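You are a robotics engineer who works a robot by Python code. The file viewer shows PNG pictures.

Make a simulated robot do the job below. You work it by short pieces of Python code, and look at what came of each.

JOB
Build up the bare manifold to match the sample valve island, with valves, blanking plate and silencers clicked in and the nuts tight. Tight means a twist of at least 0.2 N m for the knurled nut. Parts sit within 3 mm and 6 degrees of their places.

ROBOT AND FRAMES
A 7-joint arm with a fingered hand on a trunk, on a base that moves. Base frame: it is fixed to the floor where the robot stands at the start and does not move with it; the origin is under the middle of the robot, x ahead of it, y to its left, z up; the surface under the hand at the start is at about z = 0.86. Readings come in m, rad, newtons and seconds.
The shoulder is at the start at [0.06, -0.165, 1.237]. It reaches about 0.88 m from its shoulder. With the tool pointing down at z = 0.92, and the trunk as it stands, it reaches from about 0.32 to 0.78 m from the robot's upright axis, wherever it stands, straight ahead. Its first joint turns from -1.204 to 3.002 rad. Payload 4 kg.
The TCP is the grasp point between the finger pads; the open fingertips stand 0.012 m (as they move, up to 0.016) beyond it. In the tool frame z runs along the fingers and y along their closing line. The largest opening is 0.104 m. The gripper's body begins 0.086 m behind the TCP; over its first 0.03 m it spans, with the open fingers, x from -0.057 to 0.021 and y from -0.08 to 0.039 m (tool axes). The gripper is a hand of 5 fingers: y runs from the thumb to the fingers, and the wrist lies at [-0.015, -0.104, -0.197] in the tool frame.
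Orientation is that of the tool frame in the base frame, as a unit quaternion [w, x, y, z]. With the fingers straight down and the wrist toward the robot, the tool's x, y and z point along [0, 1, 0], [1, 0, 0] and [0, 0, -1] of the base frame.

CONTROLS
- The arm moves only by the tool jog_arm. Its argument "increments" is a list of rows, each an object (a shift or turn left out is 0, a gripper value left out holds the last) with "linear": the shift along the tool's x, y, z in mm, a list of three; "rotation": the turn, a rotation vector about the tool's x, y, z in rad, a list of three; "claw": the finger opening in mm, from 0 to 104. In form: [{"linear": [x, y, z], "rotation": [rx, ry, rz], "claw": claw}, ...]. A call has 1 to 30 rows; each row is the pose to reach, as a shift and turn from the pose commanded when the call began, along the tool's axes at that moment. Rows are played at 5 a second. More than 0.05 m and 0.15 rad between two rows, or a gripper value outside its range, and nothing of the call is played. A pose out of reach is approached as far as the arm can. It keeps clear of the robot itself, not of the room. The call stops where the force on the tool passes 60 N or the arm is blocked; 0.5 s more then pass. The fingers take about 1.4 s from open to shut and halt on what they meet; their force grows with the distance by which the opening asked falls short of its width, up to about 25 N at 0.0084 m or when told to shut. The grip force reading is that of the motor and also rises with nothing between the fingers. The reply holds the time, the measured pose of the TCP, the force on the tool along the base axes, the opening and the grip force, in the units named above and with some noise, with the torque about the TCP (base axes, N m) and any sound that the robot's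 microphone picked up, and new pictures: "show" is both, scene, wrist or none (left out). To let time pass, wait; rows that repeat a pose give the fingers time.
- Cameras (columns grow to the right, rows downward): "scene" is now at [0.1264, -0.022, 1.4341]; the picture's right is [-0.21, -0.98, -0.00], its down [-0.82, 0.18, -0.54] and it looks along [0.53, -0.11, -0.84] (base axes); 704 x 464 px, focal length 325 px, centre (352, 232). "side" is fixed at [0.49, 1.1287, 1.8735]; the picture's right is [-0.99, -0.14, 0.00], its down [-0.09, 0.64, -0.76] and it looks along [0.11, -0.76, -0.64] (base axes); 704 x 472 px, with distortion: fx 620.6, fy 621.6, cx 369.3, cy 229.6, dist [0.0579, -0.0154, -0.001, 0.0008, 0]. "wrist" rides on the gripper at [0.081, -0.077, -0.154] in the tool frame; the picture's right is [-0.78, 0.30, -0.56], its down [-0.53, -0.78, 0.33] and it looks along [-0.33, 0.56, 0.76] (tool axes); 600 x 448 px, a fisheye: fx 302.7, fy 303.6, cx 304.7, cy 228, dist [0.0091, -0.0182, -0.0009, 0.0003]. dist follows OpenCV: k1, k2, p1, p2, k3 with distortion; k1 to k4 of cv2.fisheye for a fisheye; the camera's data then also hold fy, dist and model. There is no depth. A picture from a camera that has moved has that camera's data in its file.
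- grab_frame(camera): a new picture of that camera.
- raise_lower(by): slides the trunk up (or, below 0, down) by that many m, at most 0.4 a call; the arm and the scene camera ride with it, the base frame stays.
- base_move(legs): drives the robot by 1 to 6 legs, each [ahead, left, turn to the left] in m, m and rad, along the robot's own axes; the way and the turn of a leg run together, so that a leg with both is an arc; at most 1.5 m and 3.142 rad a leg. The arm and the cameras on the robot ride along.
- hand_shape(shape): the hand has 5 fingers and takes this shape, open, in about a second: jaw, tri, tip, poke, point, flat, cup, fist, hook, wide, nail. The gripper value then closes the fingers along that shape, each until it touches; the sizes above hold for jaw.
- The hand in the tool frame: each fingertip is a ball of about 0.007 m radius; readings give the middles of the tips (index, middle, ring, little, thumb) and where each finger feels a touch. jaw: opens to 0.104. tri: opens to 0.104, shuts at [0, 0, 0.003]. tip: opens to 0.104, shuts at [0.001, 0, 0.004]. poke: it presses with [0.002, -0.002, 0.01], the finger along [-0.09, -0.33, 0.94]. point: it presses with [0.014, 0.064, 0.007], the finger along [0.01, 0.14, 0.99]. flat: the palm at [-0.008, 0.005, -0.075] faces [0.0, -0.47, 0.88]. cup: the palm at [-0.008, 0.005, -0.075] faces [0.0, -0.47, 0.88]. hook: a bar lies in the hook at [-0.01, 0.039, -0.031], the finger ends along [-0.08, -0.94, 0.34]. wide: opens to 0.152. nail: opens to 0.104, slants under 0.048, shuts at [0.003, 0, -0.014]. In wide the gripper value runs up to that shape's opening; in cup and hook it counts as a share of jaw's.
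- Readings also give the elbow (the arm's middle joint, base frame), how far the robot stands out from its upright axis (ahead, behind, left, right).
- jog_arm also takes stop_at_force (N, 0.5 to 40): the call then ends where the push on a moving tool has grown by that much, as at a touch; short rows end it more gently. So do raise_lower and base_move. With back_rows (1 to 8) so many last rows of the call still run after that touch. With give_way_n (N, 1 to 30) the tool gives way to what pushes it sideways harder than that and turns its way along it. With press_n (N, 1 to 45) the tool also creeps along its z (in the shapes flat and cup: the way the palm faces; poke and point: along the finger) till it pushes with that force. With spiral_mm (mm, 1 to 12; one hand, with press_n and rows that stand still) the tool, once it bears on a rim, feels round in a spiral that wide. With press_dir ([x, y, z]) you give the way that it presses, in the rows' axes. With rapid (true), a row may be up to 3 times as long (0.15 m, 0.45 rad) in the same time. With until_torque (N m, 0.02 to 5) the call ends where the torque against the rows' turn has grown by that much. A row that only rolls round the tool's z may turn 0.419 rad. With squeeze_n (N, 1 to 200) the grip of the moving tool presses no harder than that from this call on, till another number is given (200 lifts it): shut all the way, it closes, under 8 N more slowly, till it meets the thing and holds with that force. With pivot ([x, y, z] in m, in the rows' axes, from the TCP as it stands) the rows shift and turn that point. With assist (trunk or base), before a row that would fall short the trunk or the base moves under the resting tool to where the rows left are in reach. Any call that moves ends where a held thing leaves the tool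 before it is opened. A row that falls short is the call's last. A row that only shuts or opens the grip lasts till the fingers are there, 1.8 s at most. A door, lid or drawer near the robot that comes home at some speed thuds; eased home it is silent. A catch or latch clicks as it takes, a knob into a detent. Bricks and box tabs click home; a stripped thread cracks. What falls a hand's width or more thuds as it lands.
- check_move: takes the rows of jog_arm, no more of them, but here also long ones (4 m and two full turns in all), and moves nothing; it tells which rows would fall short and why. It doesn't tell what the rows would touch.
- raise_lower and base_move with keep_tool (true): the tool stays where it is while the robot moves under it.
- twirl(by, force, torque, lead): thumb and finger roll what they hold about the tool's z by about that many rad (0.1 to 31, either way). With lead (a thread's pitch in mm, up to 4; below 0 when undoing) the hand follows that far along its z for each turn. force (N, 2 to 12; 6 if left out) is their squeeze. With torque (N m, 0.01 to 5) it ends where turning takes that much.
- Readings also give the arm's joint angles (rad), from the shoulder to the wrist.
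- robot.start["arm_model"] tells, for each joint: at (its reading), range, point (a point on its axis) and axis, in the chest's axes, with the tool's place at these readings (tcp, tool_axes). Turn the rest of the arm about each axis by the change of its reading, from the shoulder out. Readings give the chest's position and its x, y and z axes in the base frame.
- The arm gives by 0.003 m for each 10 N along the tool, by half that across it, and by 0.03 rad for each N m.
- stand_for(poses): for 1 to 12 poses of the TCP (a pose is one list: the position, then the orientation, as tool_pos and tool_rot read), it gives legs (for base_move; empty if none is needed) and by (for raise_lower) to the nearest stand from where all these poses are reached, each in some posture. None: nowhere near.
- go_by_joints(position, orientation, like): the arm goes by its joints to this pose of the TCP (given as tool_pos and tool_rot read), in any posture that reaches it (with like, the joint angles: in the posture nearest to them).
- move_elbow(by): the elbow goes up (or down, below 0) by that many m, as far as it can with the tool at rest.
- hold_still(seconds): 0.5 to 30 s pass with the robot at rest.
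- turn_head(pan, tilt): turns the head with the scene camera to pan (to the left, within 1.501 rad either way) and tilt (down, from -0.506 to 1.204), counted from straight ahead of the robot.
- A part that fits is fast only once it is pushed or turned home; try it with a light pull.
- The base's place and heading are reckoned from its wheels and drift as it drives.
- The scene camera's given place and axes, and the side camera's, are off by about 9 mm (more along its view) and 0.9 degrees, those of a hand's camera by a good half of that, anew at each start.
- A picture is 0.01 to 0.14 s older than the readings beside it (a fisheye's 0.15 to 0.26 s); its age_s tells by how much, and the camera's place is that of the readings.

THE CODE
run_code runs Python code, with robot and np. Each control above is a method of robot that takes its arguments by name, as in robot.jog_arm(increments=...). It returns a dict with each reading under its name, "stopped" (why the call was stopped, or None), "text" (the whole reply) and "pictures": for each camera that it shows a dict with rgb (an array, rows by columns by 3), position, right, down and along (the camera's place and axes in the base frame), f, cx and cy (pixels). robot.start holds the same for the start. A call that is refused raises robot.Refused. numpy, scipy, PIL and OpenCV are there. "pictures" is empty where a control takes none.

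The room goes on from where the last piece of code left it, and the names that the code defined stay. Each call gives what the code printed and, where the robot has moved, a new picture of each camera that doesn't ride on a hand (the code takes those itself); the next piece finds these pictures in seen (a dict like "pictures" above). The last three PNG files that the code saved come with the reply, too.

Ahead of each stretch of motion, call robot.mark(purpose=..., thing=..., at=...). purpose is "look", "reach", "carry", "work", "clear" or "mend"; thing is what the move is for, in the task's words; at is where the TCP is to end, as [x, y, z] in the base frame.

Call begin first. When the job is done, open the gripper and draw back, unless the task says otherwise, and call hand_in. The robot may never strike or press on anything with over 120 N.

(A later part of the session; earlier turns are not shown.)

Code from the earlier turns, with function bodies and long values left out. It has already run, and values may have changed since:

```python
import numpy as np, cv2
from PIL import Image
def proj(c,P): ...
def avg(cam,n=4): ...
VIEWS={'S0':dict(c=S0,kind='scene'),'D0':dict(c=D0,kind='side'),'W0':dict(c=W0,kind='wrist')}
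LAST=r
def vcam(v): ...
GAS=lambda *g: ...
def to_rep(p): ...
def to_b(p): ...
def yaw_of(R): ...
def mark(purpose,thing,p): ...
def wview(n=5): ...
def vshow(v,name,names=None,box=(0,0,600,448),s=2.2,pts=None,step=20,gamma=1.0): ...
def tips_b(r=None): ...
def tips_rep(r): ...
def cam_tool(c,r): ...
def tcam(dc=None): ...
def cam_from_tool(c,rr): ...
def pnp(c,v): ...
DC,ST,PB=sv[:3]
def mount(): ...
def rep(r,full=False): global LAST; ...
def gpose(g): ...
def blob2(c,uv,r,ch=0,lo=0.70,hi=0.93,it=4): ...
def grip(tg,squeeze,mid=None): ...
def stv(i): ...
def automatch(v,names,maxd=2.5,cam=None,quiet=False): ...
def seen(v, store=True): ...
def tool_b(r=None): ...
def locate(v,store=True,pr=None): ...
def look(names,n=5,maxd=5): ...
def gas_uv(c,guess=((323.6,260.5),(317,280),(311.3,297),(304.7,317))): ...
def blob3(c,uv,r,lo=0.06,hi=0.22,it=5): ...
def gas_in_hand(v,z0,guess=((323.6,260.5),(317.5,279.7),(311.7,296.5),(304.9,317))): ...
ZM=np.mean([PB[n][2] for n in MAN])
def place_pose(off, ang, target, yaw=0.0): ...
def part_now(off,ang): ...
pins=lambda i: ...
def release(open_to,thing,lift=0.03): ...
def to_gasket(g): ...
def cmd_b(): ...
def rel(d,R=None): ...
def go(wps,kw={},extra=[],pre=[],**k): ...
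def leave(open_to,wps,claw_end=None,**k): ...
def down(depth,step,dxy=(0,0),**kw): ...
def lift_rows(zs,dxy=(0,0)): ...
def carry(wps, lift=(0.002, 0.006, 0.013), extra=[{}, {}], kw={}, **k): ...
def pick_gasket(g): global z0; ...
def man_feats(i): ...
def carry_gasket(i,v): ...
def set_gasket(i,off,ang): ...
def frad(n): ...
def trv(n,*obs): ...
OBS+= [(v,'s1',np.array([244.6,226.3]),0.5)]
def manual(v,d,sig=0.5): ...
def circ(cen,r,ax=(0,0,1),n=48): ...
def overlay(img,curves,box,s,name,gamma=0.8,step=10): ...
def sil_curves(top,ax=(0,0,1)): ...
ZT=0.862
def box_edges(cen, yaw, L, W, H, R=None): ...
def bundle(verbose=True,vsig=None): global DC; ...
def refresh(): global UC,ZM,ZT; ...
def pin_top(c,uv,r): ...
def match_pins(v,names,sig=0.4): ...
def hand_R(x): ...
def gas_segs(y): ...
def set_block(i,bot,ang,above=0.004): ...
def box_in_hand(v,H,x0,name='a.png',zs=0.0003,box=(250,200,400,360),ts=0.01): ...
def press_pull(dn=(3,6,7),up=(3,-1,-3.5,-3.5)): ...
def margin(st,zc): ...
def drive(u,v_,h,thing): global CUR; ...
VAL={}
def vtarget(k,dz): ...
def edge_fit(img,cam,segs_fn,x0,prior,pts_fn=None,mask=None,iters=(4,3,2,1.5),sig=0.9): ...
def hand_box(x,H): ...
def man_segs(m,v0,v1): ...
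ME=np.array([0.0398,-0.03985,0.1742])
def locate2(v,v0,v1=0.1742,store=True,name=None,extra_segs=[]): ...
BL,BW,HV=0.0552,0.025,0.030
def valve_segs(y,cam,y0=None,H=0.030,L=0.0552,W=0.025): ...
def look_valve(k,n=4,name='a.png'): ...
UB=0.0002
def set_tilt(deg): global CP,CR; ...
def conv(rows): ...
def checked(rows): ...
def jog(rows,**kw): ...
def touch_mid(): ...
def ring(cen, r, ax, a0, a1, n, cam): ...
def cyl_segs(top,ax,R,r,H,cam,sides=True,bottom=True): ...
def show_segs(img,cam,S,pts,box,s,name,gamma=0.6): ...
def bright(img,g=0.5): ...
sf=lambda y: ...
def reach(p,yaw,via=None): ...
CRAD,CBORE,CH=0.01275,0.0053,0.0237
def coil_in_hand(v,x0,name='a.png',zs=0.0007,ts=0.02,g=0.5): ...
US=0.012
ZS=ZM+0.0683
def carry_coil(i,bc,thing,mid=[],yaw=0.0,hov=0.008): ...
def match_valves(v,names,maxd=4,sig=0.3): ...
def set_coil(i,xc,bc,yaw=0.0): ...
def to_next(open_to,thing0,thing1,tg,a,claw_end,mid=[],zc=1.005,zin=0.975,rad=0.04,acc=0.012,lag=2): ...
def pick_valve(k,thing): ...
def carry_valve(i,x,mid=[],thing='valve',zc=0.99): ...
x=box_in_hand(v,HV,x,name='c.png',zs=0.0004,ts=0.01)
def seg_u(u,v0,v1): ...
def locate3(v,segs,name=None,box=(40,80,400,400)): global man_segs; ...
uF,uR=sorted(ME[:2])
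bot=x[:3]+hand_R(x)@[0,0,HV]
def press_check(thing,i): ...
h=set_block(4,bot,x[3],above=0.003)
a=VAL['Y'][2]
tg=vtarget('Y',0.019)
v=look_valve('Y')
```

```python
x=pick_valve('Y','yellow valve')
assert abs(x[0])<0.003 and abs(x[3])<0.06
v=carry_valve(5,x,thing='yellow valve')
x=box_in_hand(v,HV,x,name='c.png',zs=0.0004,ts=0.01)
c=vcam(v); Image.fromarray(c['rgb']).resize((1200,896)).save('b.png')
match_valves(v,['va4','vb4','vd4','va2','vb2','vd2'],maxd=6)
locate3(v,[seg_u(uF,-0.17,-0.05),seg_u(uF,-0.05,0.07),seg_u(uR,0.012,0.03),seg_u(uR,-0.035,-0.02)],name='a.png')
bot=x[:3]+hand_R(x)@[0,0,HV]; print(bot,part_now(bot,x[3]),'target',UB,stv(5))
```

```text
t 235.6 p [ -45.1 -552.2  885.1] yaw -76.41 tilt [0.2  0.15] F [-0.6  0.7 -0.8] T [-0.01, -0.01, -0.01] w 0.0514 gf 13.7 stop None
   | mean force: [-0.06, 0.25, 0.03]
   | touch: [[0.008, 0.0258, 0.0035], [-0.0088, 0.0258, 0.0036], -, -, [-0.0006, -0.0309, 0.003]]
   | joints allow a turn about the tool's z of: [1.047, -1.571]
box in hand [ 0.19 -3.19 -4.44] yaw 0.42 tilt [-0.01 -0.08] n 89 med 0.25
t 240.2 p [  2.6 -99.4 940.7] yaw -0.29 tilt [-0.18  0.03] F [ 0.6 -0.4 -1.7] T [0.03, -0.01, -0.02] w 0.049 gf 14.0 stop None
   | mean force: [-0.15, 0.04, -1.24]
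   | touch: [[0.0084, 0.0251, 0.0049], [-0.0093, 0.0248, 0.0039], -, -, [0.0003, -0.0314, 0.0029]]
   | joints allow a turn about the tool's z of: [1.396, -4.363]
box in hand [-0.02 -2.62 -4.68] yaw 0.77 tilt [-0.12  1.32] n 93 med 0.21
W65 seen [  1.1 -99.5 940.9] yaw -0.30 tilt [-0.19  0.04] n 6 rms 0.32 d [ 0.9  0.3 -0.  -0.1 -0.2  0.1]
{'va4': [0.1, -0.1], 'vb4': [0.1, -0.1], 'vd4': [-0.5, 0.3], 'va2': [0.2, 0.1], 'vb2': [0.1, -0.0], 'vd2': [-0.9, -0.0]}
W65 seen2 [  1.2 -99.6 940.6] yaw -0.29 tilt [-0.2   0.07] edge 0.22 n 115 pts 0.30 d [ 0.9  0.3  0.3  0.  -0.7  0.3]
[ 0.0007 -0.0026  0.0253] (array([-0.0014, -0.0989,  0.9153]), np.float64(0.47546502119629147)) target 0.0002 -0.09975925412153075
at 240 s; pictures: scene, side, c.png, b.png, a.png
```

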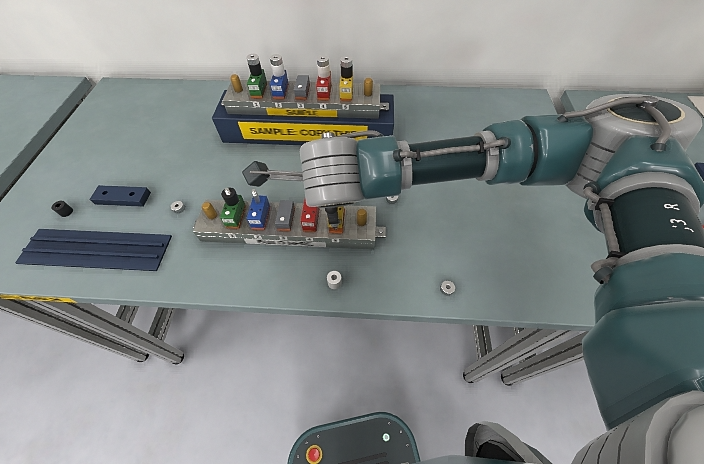

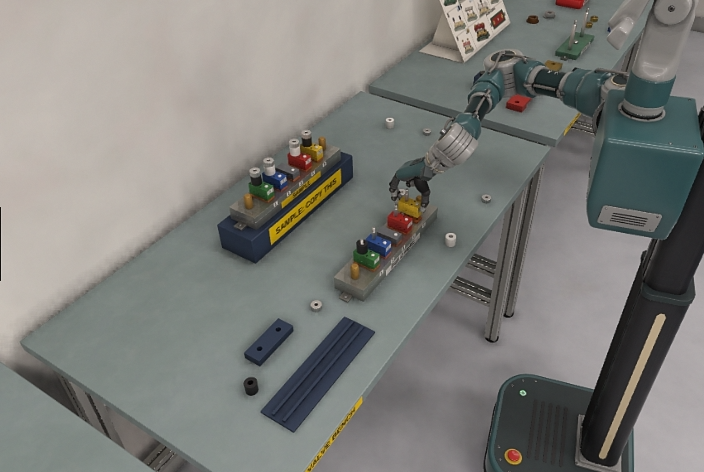

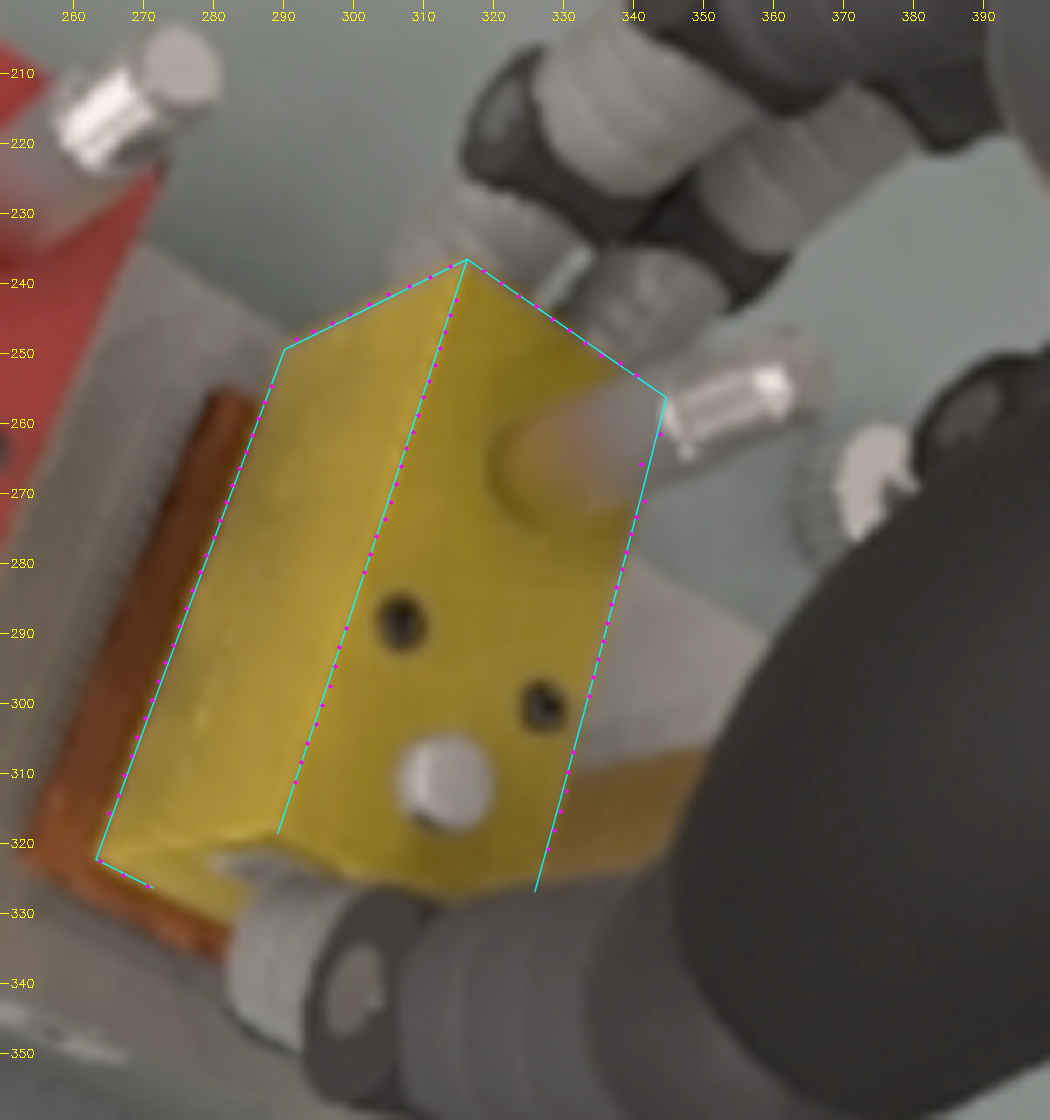

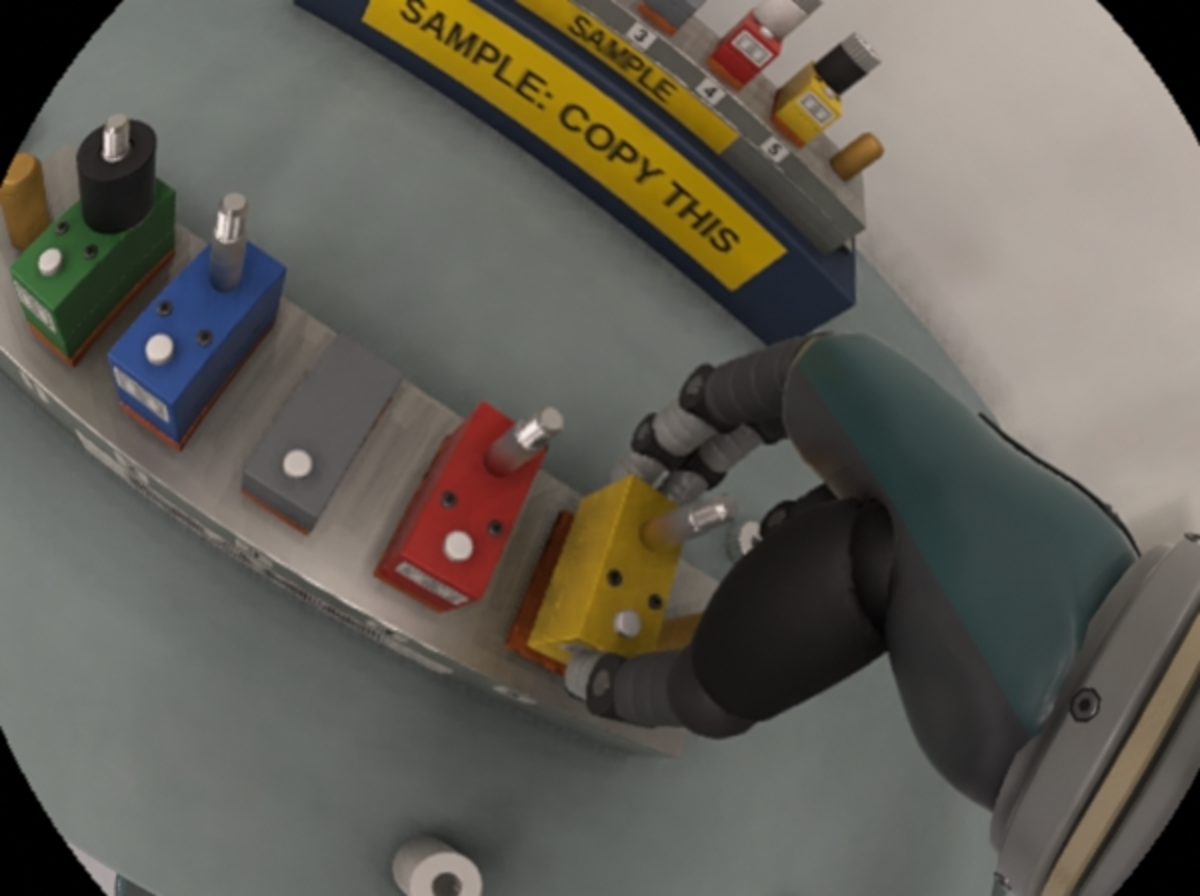

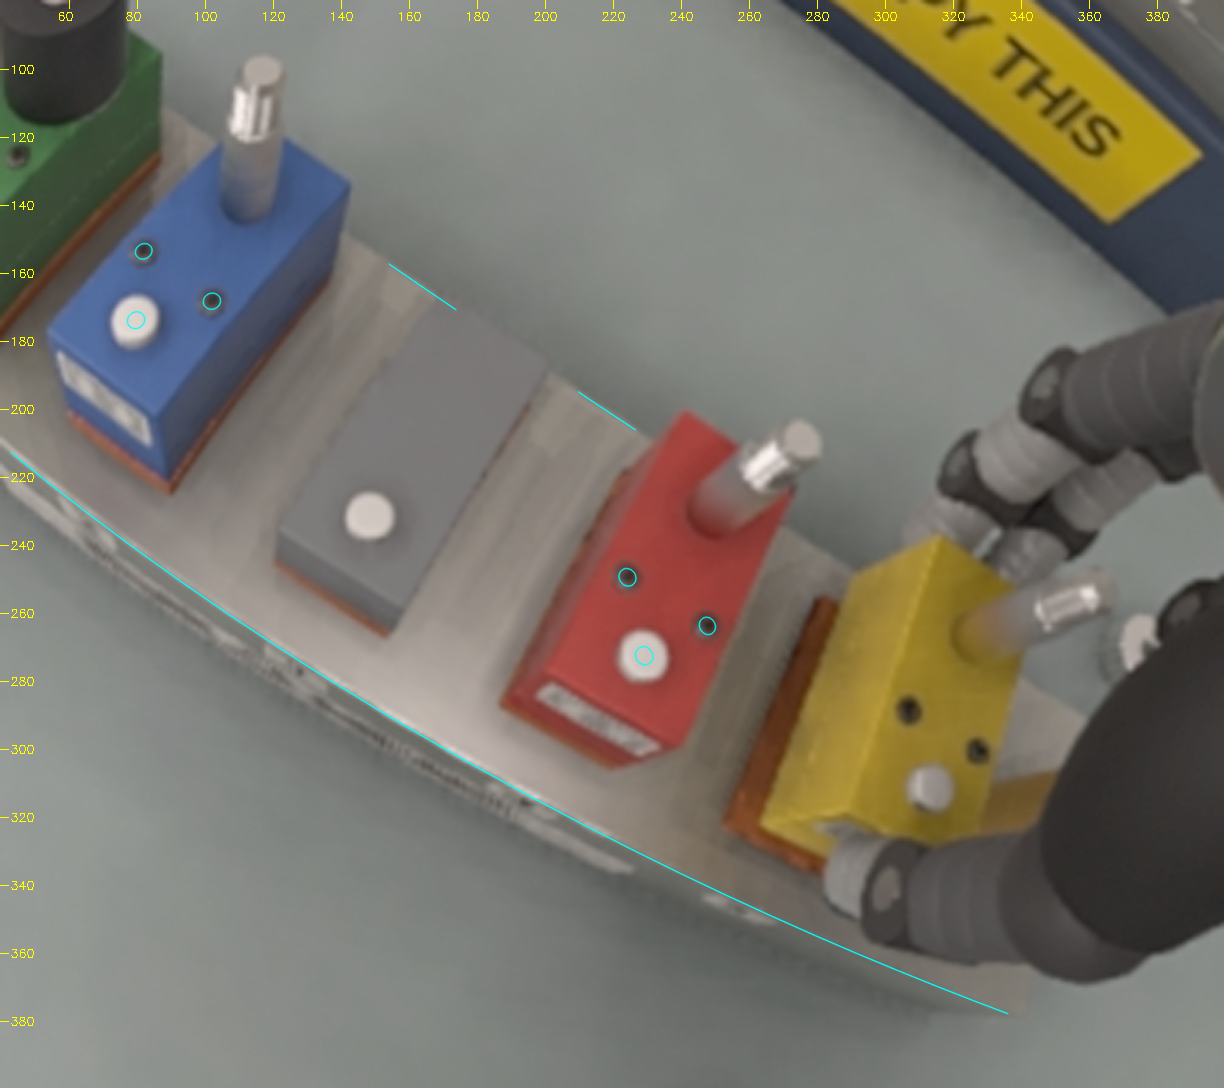

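```python
bot=np.array([0.0004,-0.0029,0.0255])
h=set_block(5,bot,np.radians(0.5),above=0.003)
def press_check(thing,i):
    mark('work',thing,(UB,stv(i),ZM+0.030))
    r=jog([{'linear':[0,0,z]} for z in (3,5.5,7,7)]); sn='snap' in r['text']
    if sn:
        z0=r['force'][2]/1.5+3.5
        r=jog([{'linear':[0,0,-z0*f]} for f in (0.45,0.8,0.95,1,1)])
    return sn
if h<8: print(press_check('yellow valve',5))
Image.fromarray(avg('wrist',2)['rgb']).resize((1200,896)).save('a.png')
```

```text
t 242.0 p [  4.7 -99.  926.9] yaw -0.19 tilt [-0.24  0.12] F [-1.1  0.3  0.2] T [0.02, 0.03, -0.01] w 0.049 gf 14.3 stop None
   | touch: [[0.0078, 0.0247, 0.0041], [-0.0091, 0.0248, 0.0043], -, -, [-0.0007, -0.0313, 0.0029]]
   | joints allow a turn about the tool's z of: [1.396, -4.363]
bottom over manifold 6.132555034320419
t 242.9 p [  4.7 -98.9 925.5] yaw -0.36 tilt [-0.09  0.21] F [-2.5  0.  10. ] T [0.05, 0.11, -0.05] w 0.049 gf 14.2 stop None
   | touch: [[0.0077, 0.0237, 0.0045], [-0.0093, 0.0246, 0.0035], -, -, [0.001, -0.0322, 0.0032]]
   | joints allow a turn about the tool's z of: [1.396, -4.363]
   | heard: snap
t 244.0 p [   5.2 -100.5  926.5] yaw -0.32 tilt [-0.2   0.11] F [-1.7  2.1 -8.2] T [-0.03, -0.13, 0.03] w 0.048 gf 14.3 stop None
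   | touch: [[0.0088, 0.0233, 0.004], [-0.0078, 0.0235, 0.0044], -, -, [0.0017, -0.0319, 0.003]]
   | joints allow a turn about the tool's z of: [1.396, -4.363]
True
at 244 s; pictures: scene, side, a.png
```

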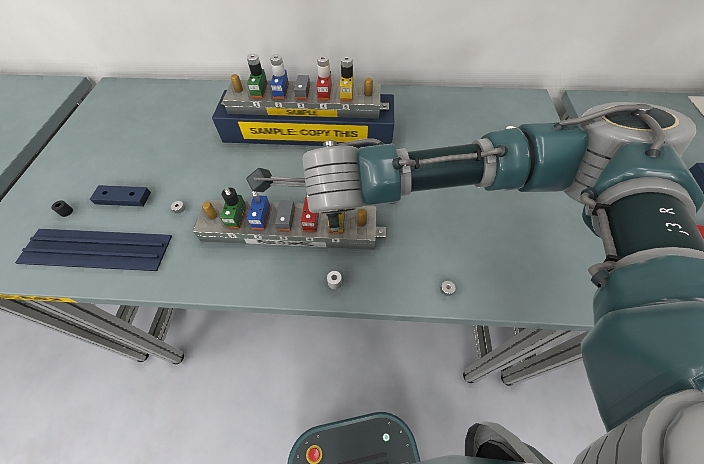

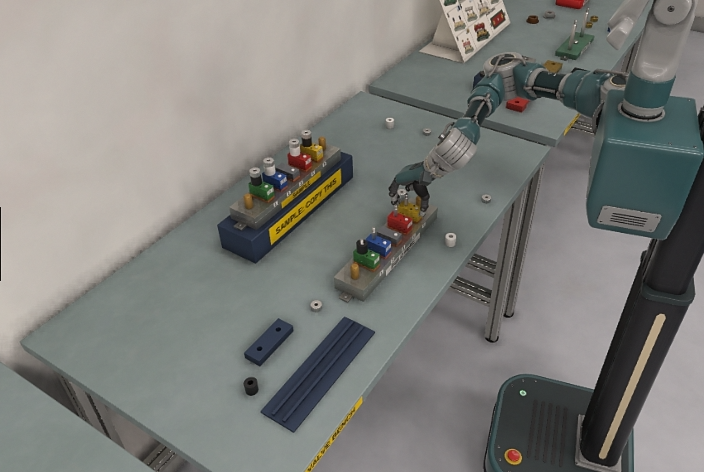

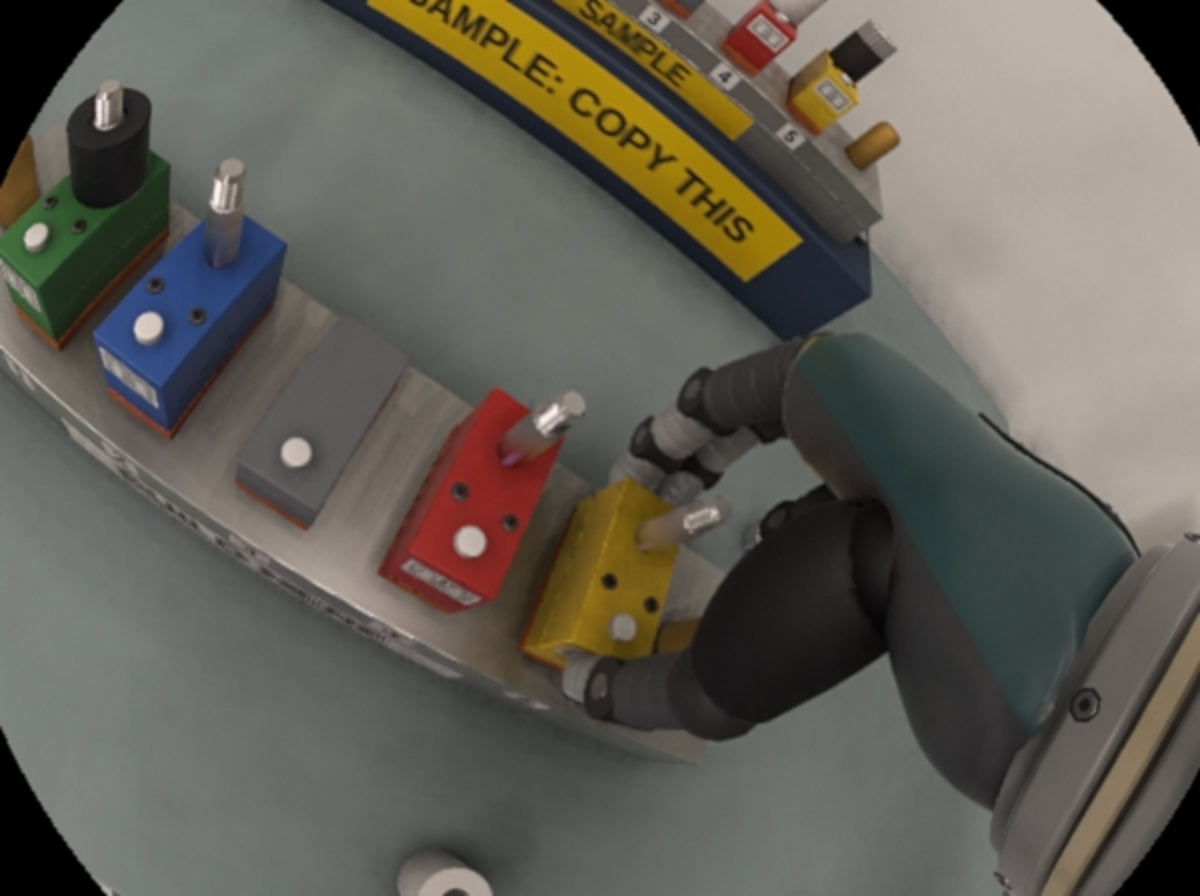

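```python
a=0.0; c0=PB['cW1'].copy(); tg=np.r_[c0[:2],0.904]
r=to_next(66,'yellow valve','white coil',tg,a,46,zc=1.0,zin=0.995,rad=0.03)
def look_coil(c0,name='a.png',g=0.8):
    v=wview(4); c=vcam(v)
    sf=lambda y:cyl_segs(np.r_[y[:2],y[2]+CH],(0,0,1),CRAD,CBORE,CH,c,sides=False)
    y,pts,e=edge_fit(bright(c['rgb'],g),c,sf,[c0[0],c0[1],ZT],np.array([.004,.004,.001]),iters=(6,4,2,1.5))
    cc=np.r_[y[:2],y[2]+CH]; print('coil',np.round(cc*1000,1),'off',np.round((cc-c0)*1000,1),'e %.2f'%e); show_segs(c['rgb'],c,sf(y),pts,(245,245,335,335),9,name,gamma=0.9); return cc
cc=look_coil(c0)
```

```text
13
t 248.8 p [-115.6 -100.6  908.8] yaw -0.25 tilt [ 0.11 -0.14] F [-0.4  0.7 -0.4] T [0.0, 0.02, 0.02] w 0.0454 gf 0.1 stop None
   | mean force: [0.1, 0.16, -0.31]
   | joints allow a turn about the tool's z of: [0.873, -1.571]
coil [-114.9 -102.4  885.5] off [-0.4  0.9  2. ] e 0.18
at 249 s; pictures: scene, side, a.png
```

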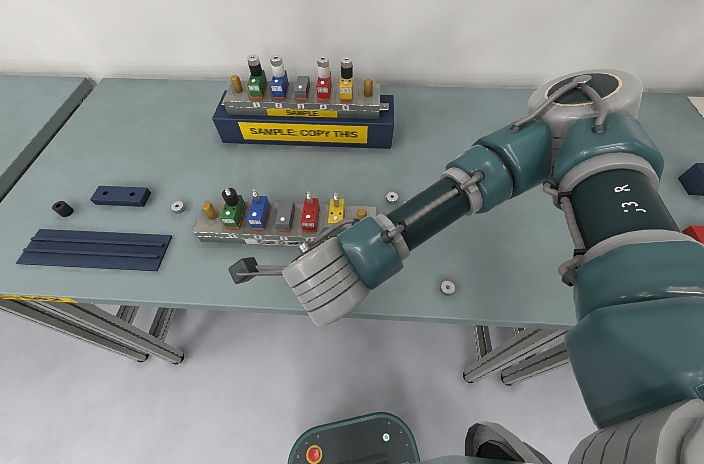

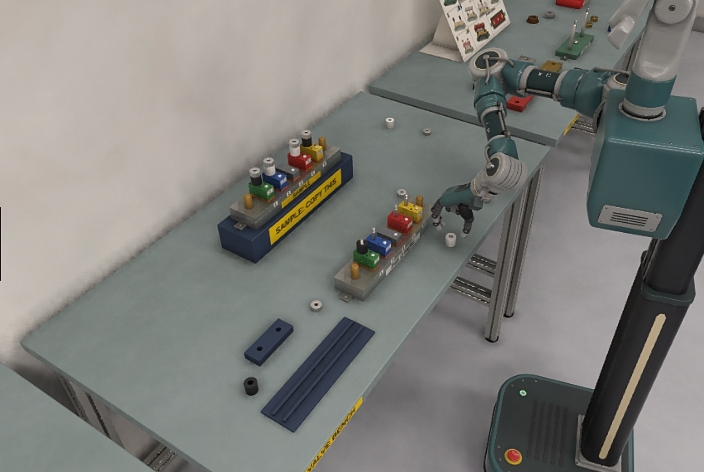

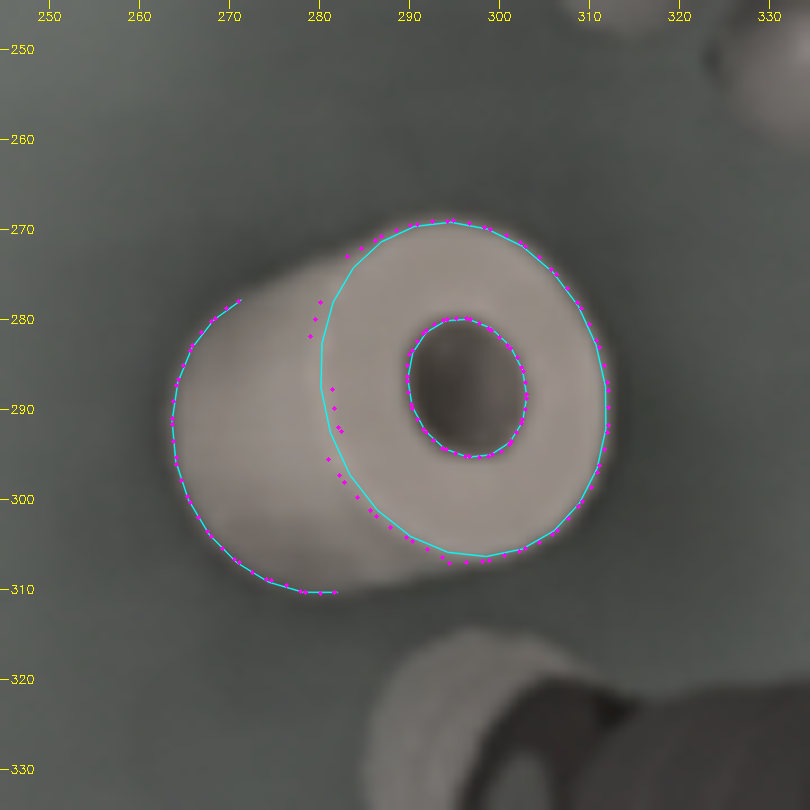

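```python
def look_coil(c0,name='a.png',g=0.8,v=None):
    v=v or wview(4); c=vcam(v)
    sf=lambda y:cyl_segs(np.r_[y[:2],y[2]+CH],(0,0,1),y[3],y[4],CH,c,sides=False)
    y,pts,e=edge_fit(bright(c['rgb'],g),c,sf,[c0[0],c0[1],ZT,CRAD,CBORE],np.array([.004,.004,.0003,.0005,.0005]),iters=(6,4,2,1.5))
    cc=np.r_[y[:2],y[2]+CH]; print('coil',np.round(cc*1000,1),'off',np.round((cc-c0)*1000,1),'R',np.round(y[3:]*1000,2),'e %.2f'%e); show_segs(c['rgb'],c,sf(y),pts,(245,245,335,335),9,name,gamma=0.9); return cc
cc=look_coil(c0,v=list(VIEWS)[-1])
def pick_coil(cc,a,thing,g=0.8):
    tg=np.r_[cc[:2],cc[2]-0.005]; mark('reach',thing,tg)
    go([(tg+[0,0,0.018],a,0.005),(tg,a)],vmax=0.009,acc=0.006,extra=[{'claw':36},{'claw':0},{},{}],kw=dict(squeeze_n=12))
    print([l for l in LAST['text'].split('\n') if l.startswith('fingertips')])
    v=wview(4); return coil_in_hand(v,[0,0,tool_b()[0][2]-cc[2]],g=g,zs=0.0003)
xc,bc=pick_coil(cc,a,'white coil')
```

```text
coil [-114.1 -103.2  883.7] off [0.3 0.  0.3] R [13.08  5.42] e 0.11
t 252.2 p [-115.4 -103.7  876.8] yaw -0.30 tilt [ 0.09 -0.05] F [ 0.9  0.2 -0.1] T [0.02, -0.01, -0.01] w 0.0187 gf 8.7 stop None
   | mean force: [-0.14, -0.14, 0.18]
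   | touch: [[0.0076, 0.0122, 0.0039], [-0.0052, 0.0095, 0.0041], -, -, [0.0003, -0.0117, 0.0032]]
   | joints allow a turn about the tool's z of: [0.873, -1.571]
['fingertips: [[0.0089, 0.0169, 0.0038], [-0.0078, 0.0136, 0.0048], [-0.0245, -0.0068, -0.0586], [-0.0365, -0.0068, -0.0652], [-0.0007, -0.0165, 0.0028]]']
coil top [ 2.2   0.16 -7.1 ] tilt [-0.4   0.48] bottom [ 2.36 -0.03 16.6 ] e 0.20 146
at 252 s; pictures: scene, side, a.png
```

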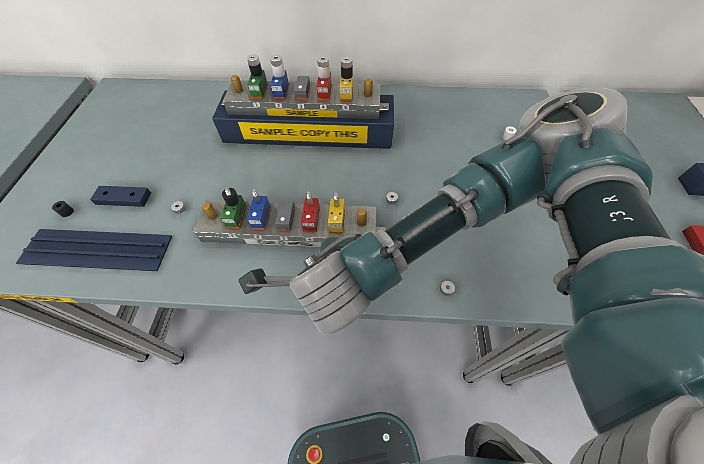

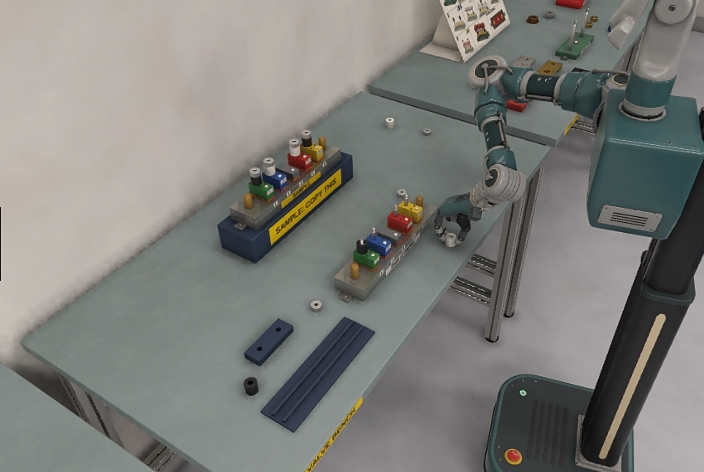

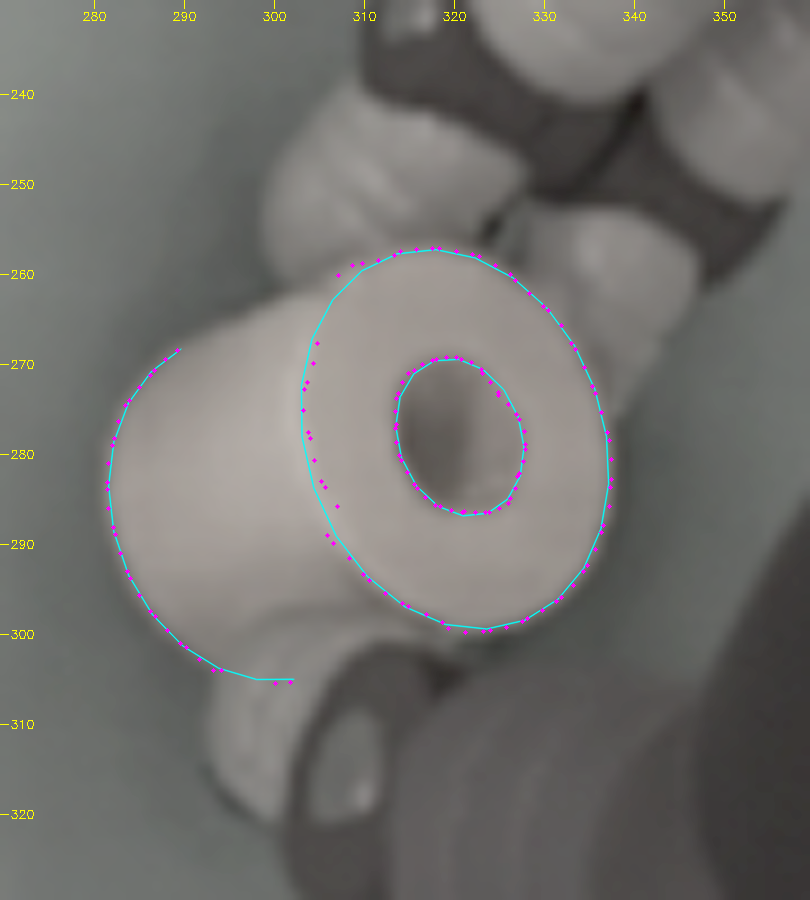

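```python
def thumb_y():
    import re
    l=[t for t in LAST['text'].split('\n') if t.startswith('touch')][0]
    return [float(u) for u in re.findall(r'\[([-\d\., ]+)\]',l)[-1].split(',')][1]
xc,bc=coil_in_hand(list(VIEWS)[-1],[0.0017,0.0008,-0.0062],g=0.8,zs=0.00015)
v=carry_coil(2,bc,'white coil',hov=0.009)
xc,bc=coil_in_hand(v,xc[:3],name='c.png',g=0.8,zs=0.00015); print(thumb_y()+0.01285)
c=vcam(v); Image.fromarray(c['rgb']).resize((1200,896)).save('b.png')
automatch(v,['nA'])
match_valves(v,['va1','vb1','vd1','va2','vb2','vd2'],maxd=6)
locate2(v,0.125,name='a.png')
print(part_now(bc,0),part_now(xc[:3],0),'target',UB+US,stv(2),ZS)
```

```text
coil top [ 1.71  0.61 -6.27] tilt [-0.64  0.49] bottom [ 1.97  0.4  17.43] e 0.28 145
t 255.5 p [ 11.3  47.2 990.7] yaw 0.32 tilt [-0.11 -0.1 ] F [-0.2  0.6  0. ] T [0.03, -0.02, -0.02] w 0.0177 gf 12.2 stop None
   | mean force: [-0.34, -0.57, -0.15]
   | touch: [[0.0082, 0.0122, 0.0038], [-0.0058, 0.0089, 0.004], -, -, [0.001, -0.0121, 0.0034]]
   | joints allow a turn about the tool's z of: [1.745, -4.014]
coil top [ 2.23  0.64 -6.32] tilt [-1.95  0.6 ] bottom [ 3.04  0.39 17.37] e 0.20 144
0.0007500000000000007
skip W68 nA [ 81.7534 168.3819] [ 78.5966 170.0049]
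W68 seen [ 12.7  46.2 989.6] yaw 0.31 tilt [-0.11 -0.12] n 6 rms 0.37 d [ 2.1  0.1  1.  -0.2  0.2 -0. ]
{'va1': [0.4, -0.0], 'vb1': [0.0, -0.1], 'vd1': [-0.7, 0.9], 'va2': [0.1, -0.0], 'vb2': [-0.1, -0.3], 'vd2': [-0.0, 0.3]}
W68 seen2 [ 12.7  46.1 989.7] yaw 0.14 tilt [-0.04 -0.05] edge 0.38 n 68 pts 0.35 d [ 2.2  0.1  1.  -0.6  1.   3.3]
(array([0.013 , 0.0491, 0.9723]), np.float64(0.13683483890843873)) (array([0.0133, 0.0483, 0.996 ]), np.float64(0.13683483890843873)) target 0.0122 0.0500526209322036 0.9635674449656796
at 256 s; pictures: scene, side, c.png, b.png, a.png
```

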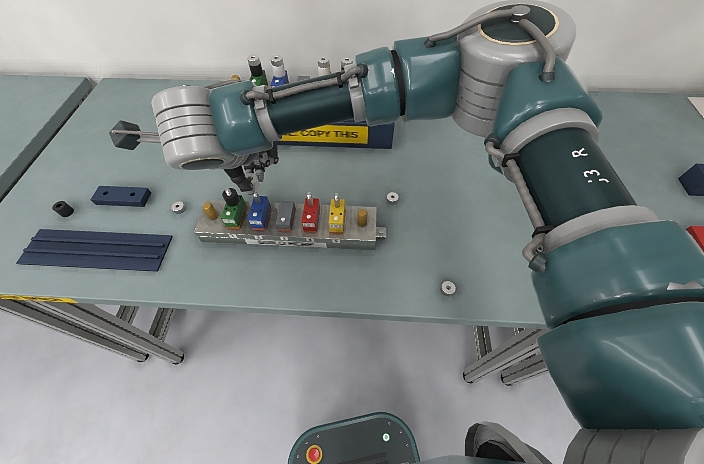

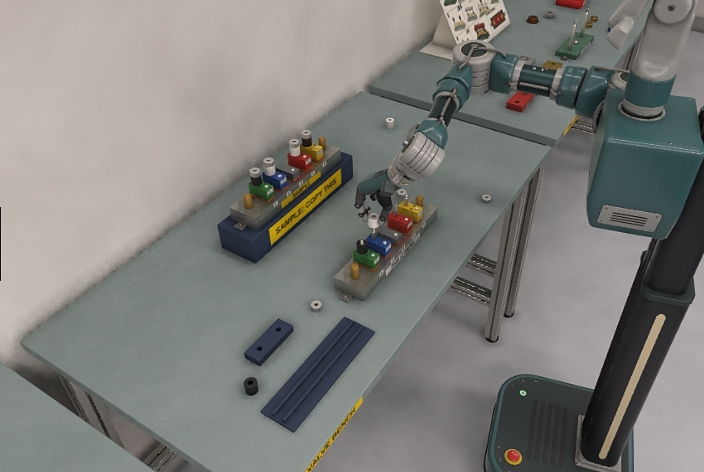

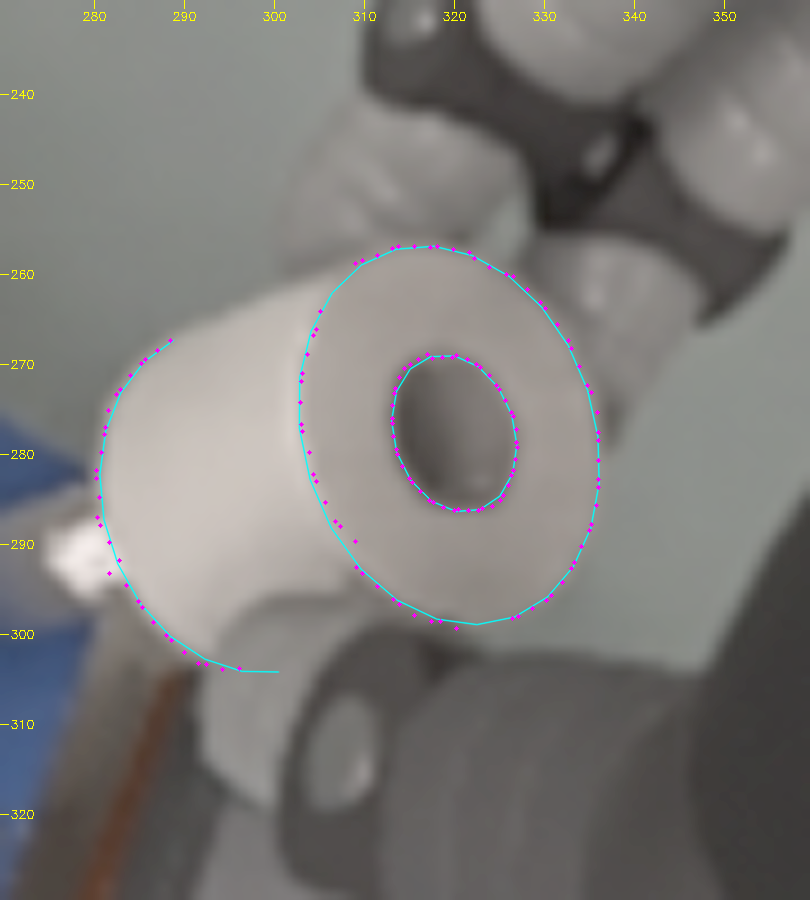

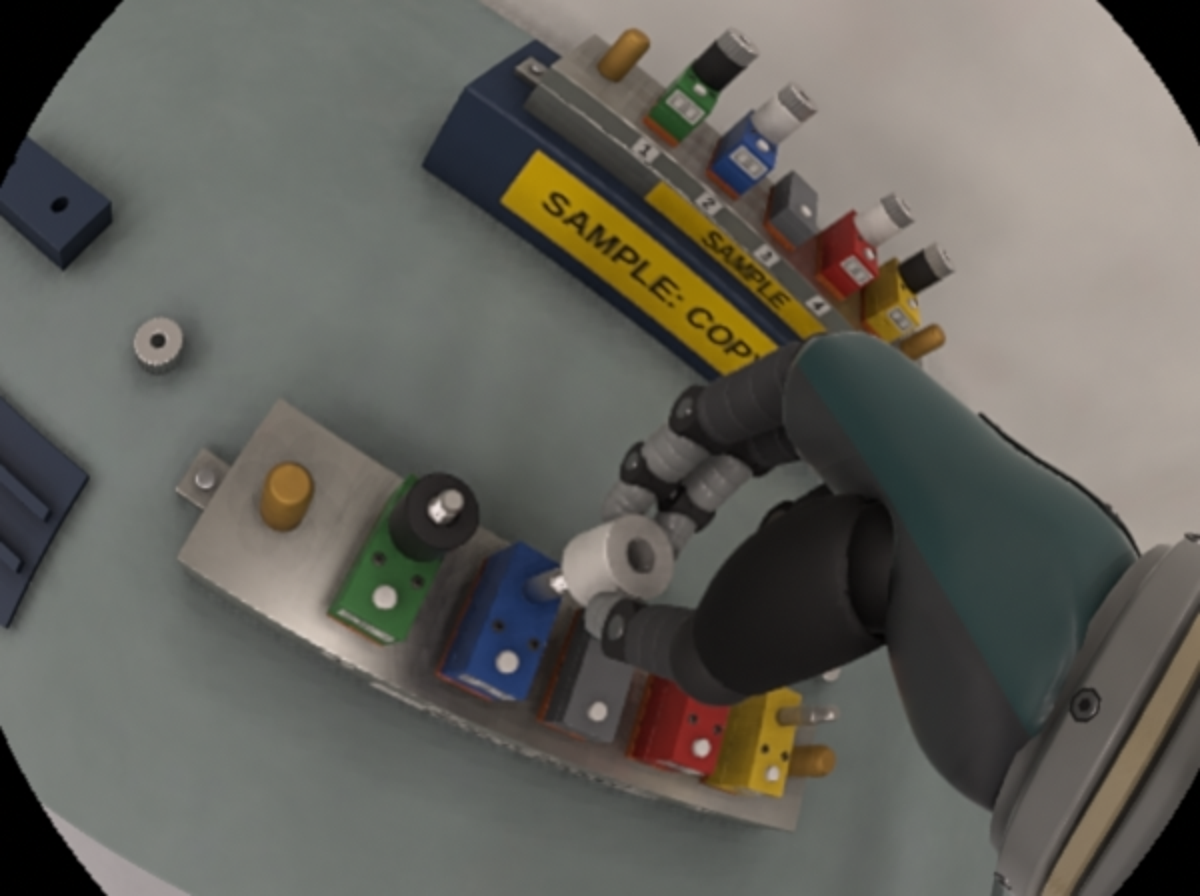

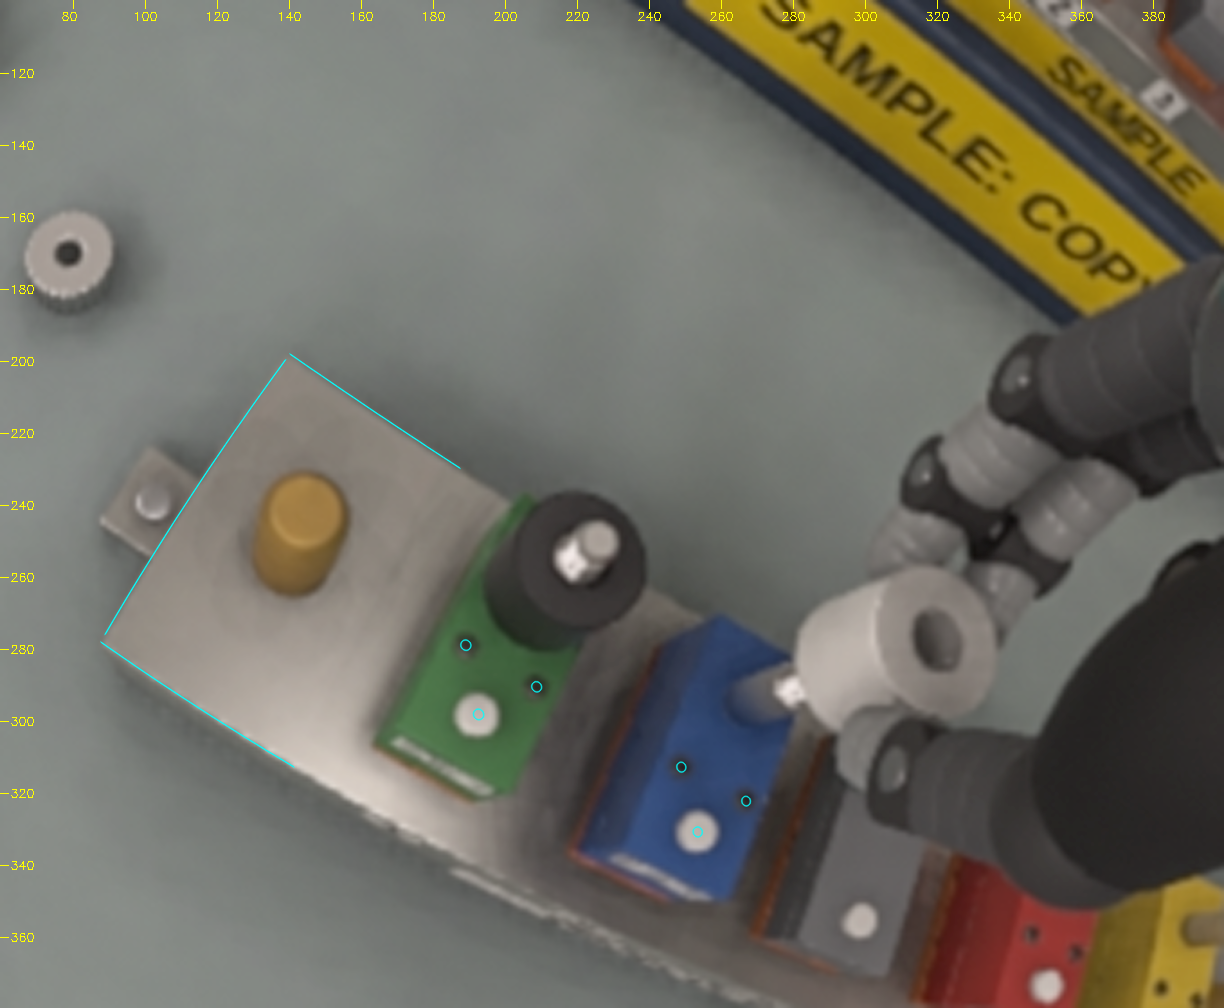

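```python
h=set_coil(2,xc,bc)
Image.fromarray(avg('wrist',2)['rgb']).resize((1200,896)).save('a.png')
```

```text
t 258.6 p [ 12.3  49.8 948.5] yaw 0.31 tilt [-0.1   0.05] F [-1.4  0.4  0.6] T [0.01, -0.01, 0.01] w 0.0178 gf 12.2 stop stopped in row 12: the force on the tool changed by as much as was asked; the commanded pose now lies on the row's line, as far along as the tool got
   | touch: [[0.0081, 0.0121, 0.0029], [-0.0065, 0.008, 0.0034], -, -, [0.0, -0.012, 0.0029]]
   | joints allow a turn about the tool's z of: [1.745, -4.014]
   | stopped in row 12: the force on the tool changed by as much as was asked; the commanded pose now lies on the row's line, as far along as the tool got
coil bottom over valve 0.8662583307172955
at 259 s; pictures: scene, side, a.png
```

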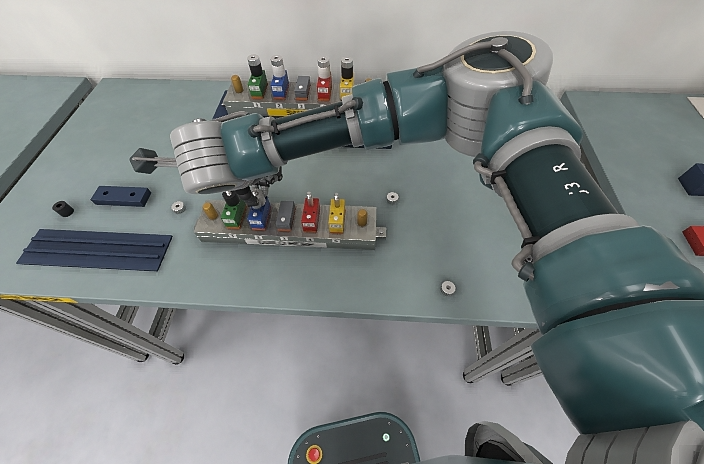

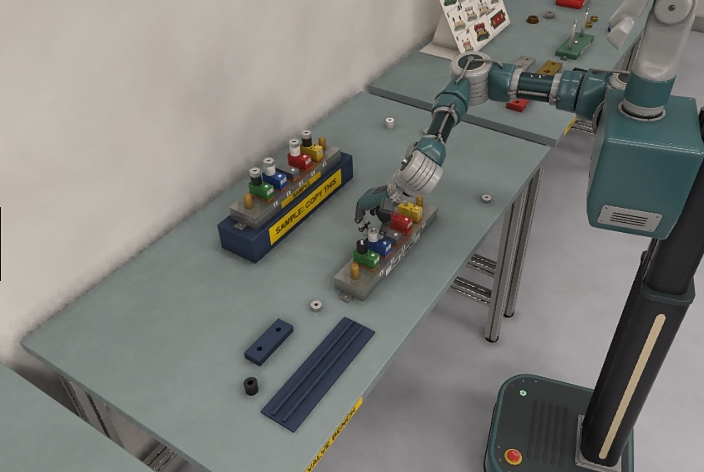

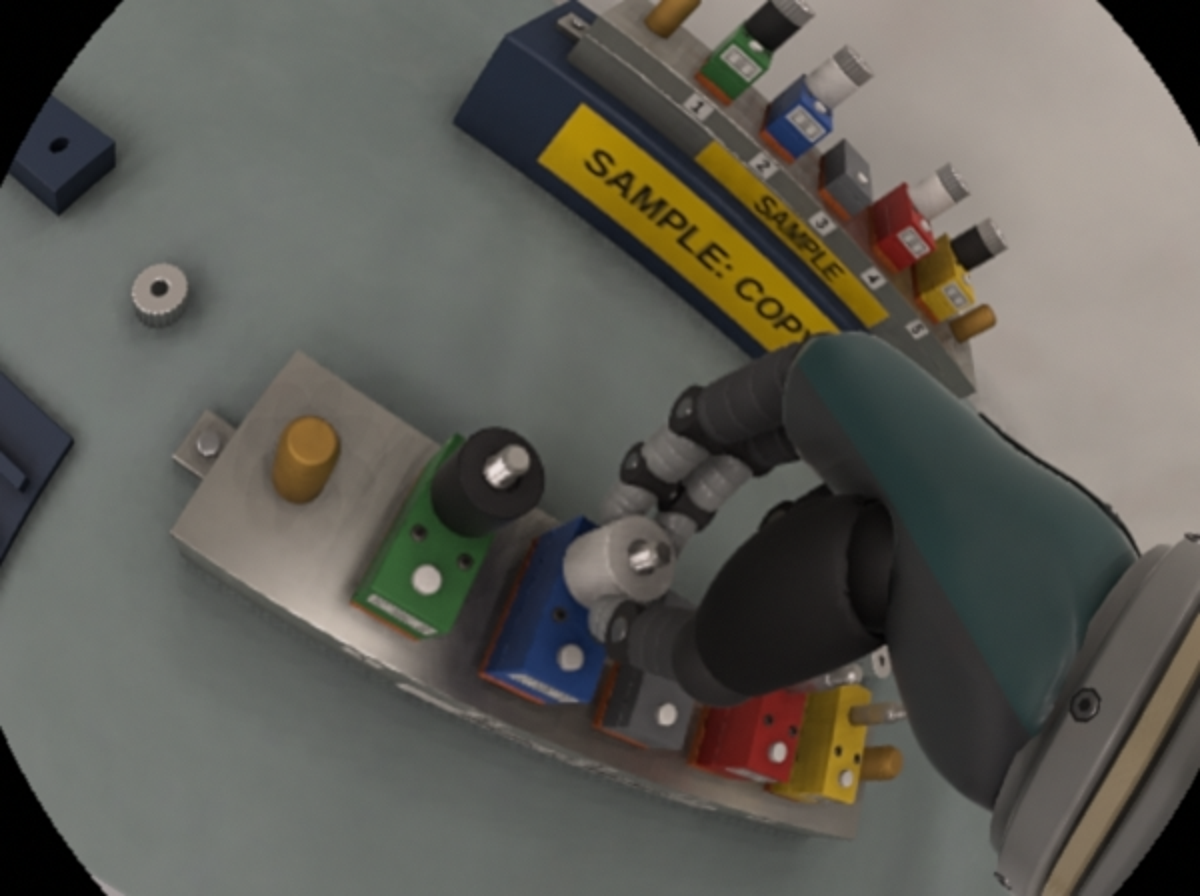

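```python
a=np.radians(-10); c0=PB['cW2'].copy(); tg=np.r_[c0[:2],0.904]
r=to_next(36,'white coil','white coil',tg,a,46,mid=[((0.07,-0.26,1.005),np.radians(-4),0.1)],zc=1.008,zin=0.955,rad=0.03)
cc=look_coil(c0)
```

```text
24
t 265.2 p [ 296.9 -502.5  902.4] yaw -10.37 tilt [ 0.19 -0.18] F [-0.  -0.2  0.6] T [0.01, 0.01, -0.03] w 0.0454 gf 0.0 stop None
   | mean force: [0.1, 0.18, 0.21]
   | joints allow a turn about the tool's z of: [1.047, -0.524]
coil [ 300.3 -498.   883.7] off [-0.4  0.2  0.2] R [13.01  5.37] e 0.13
at 265 s; pictures: scene, side, a.png
```

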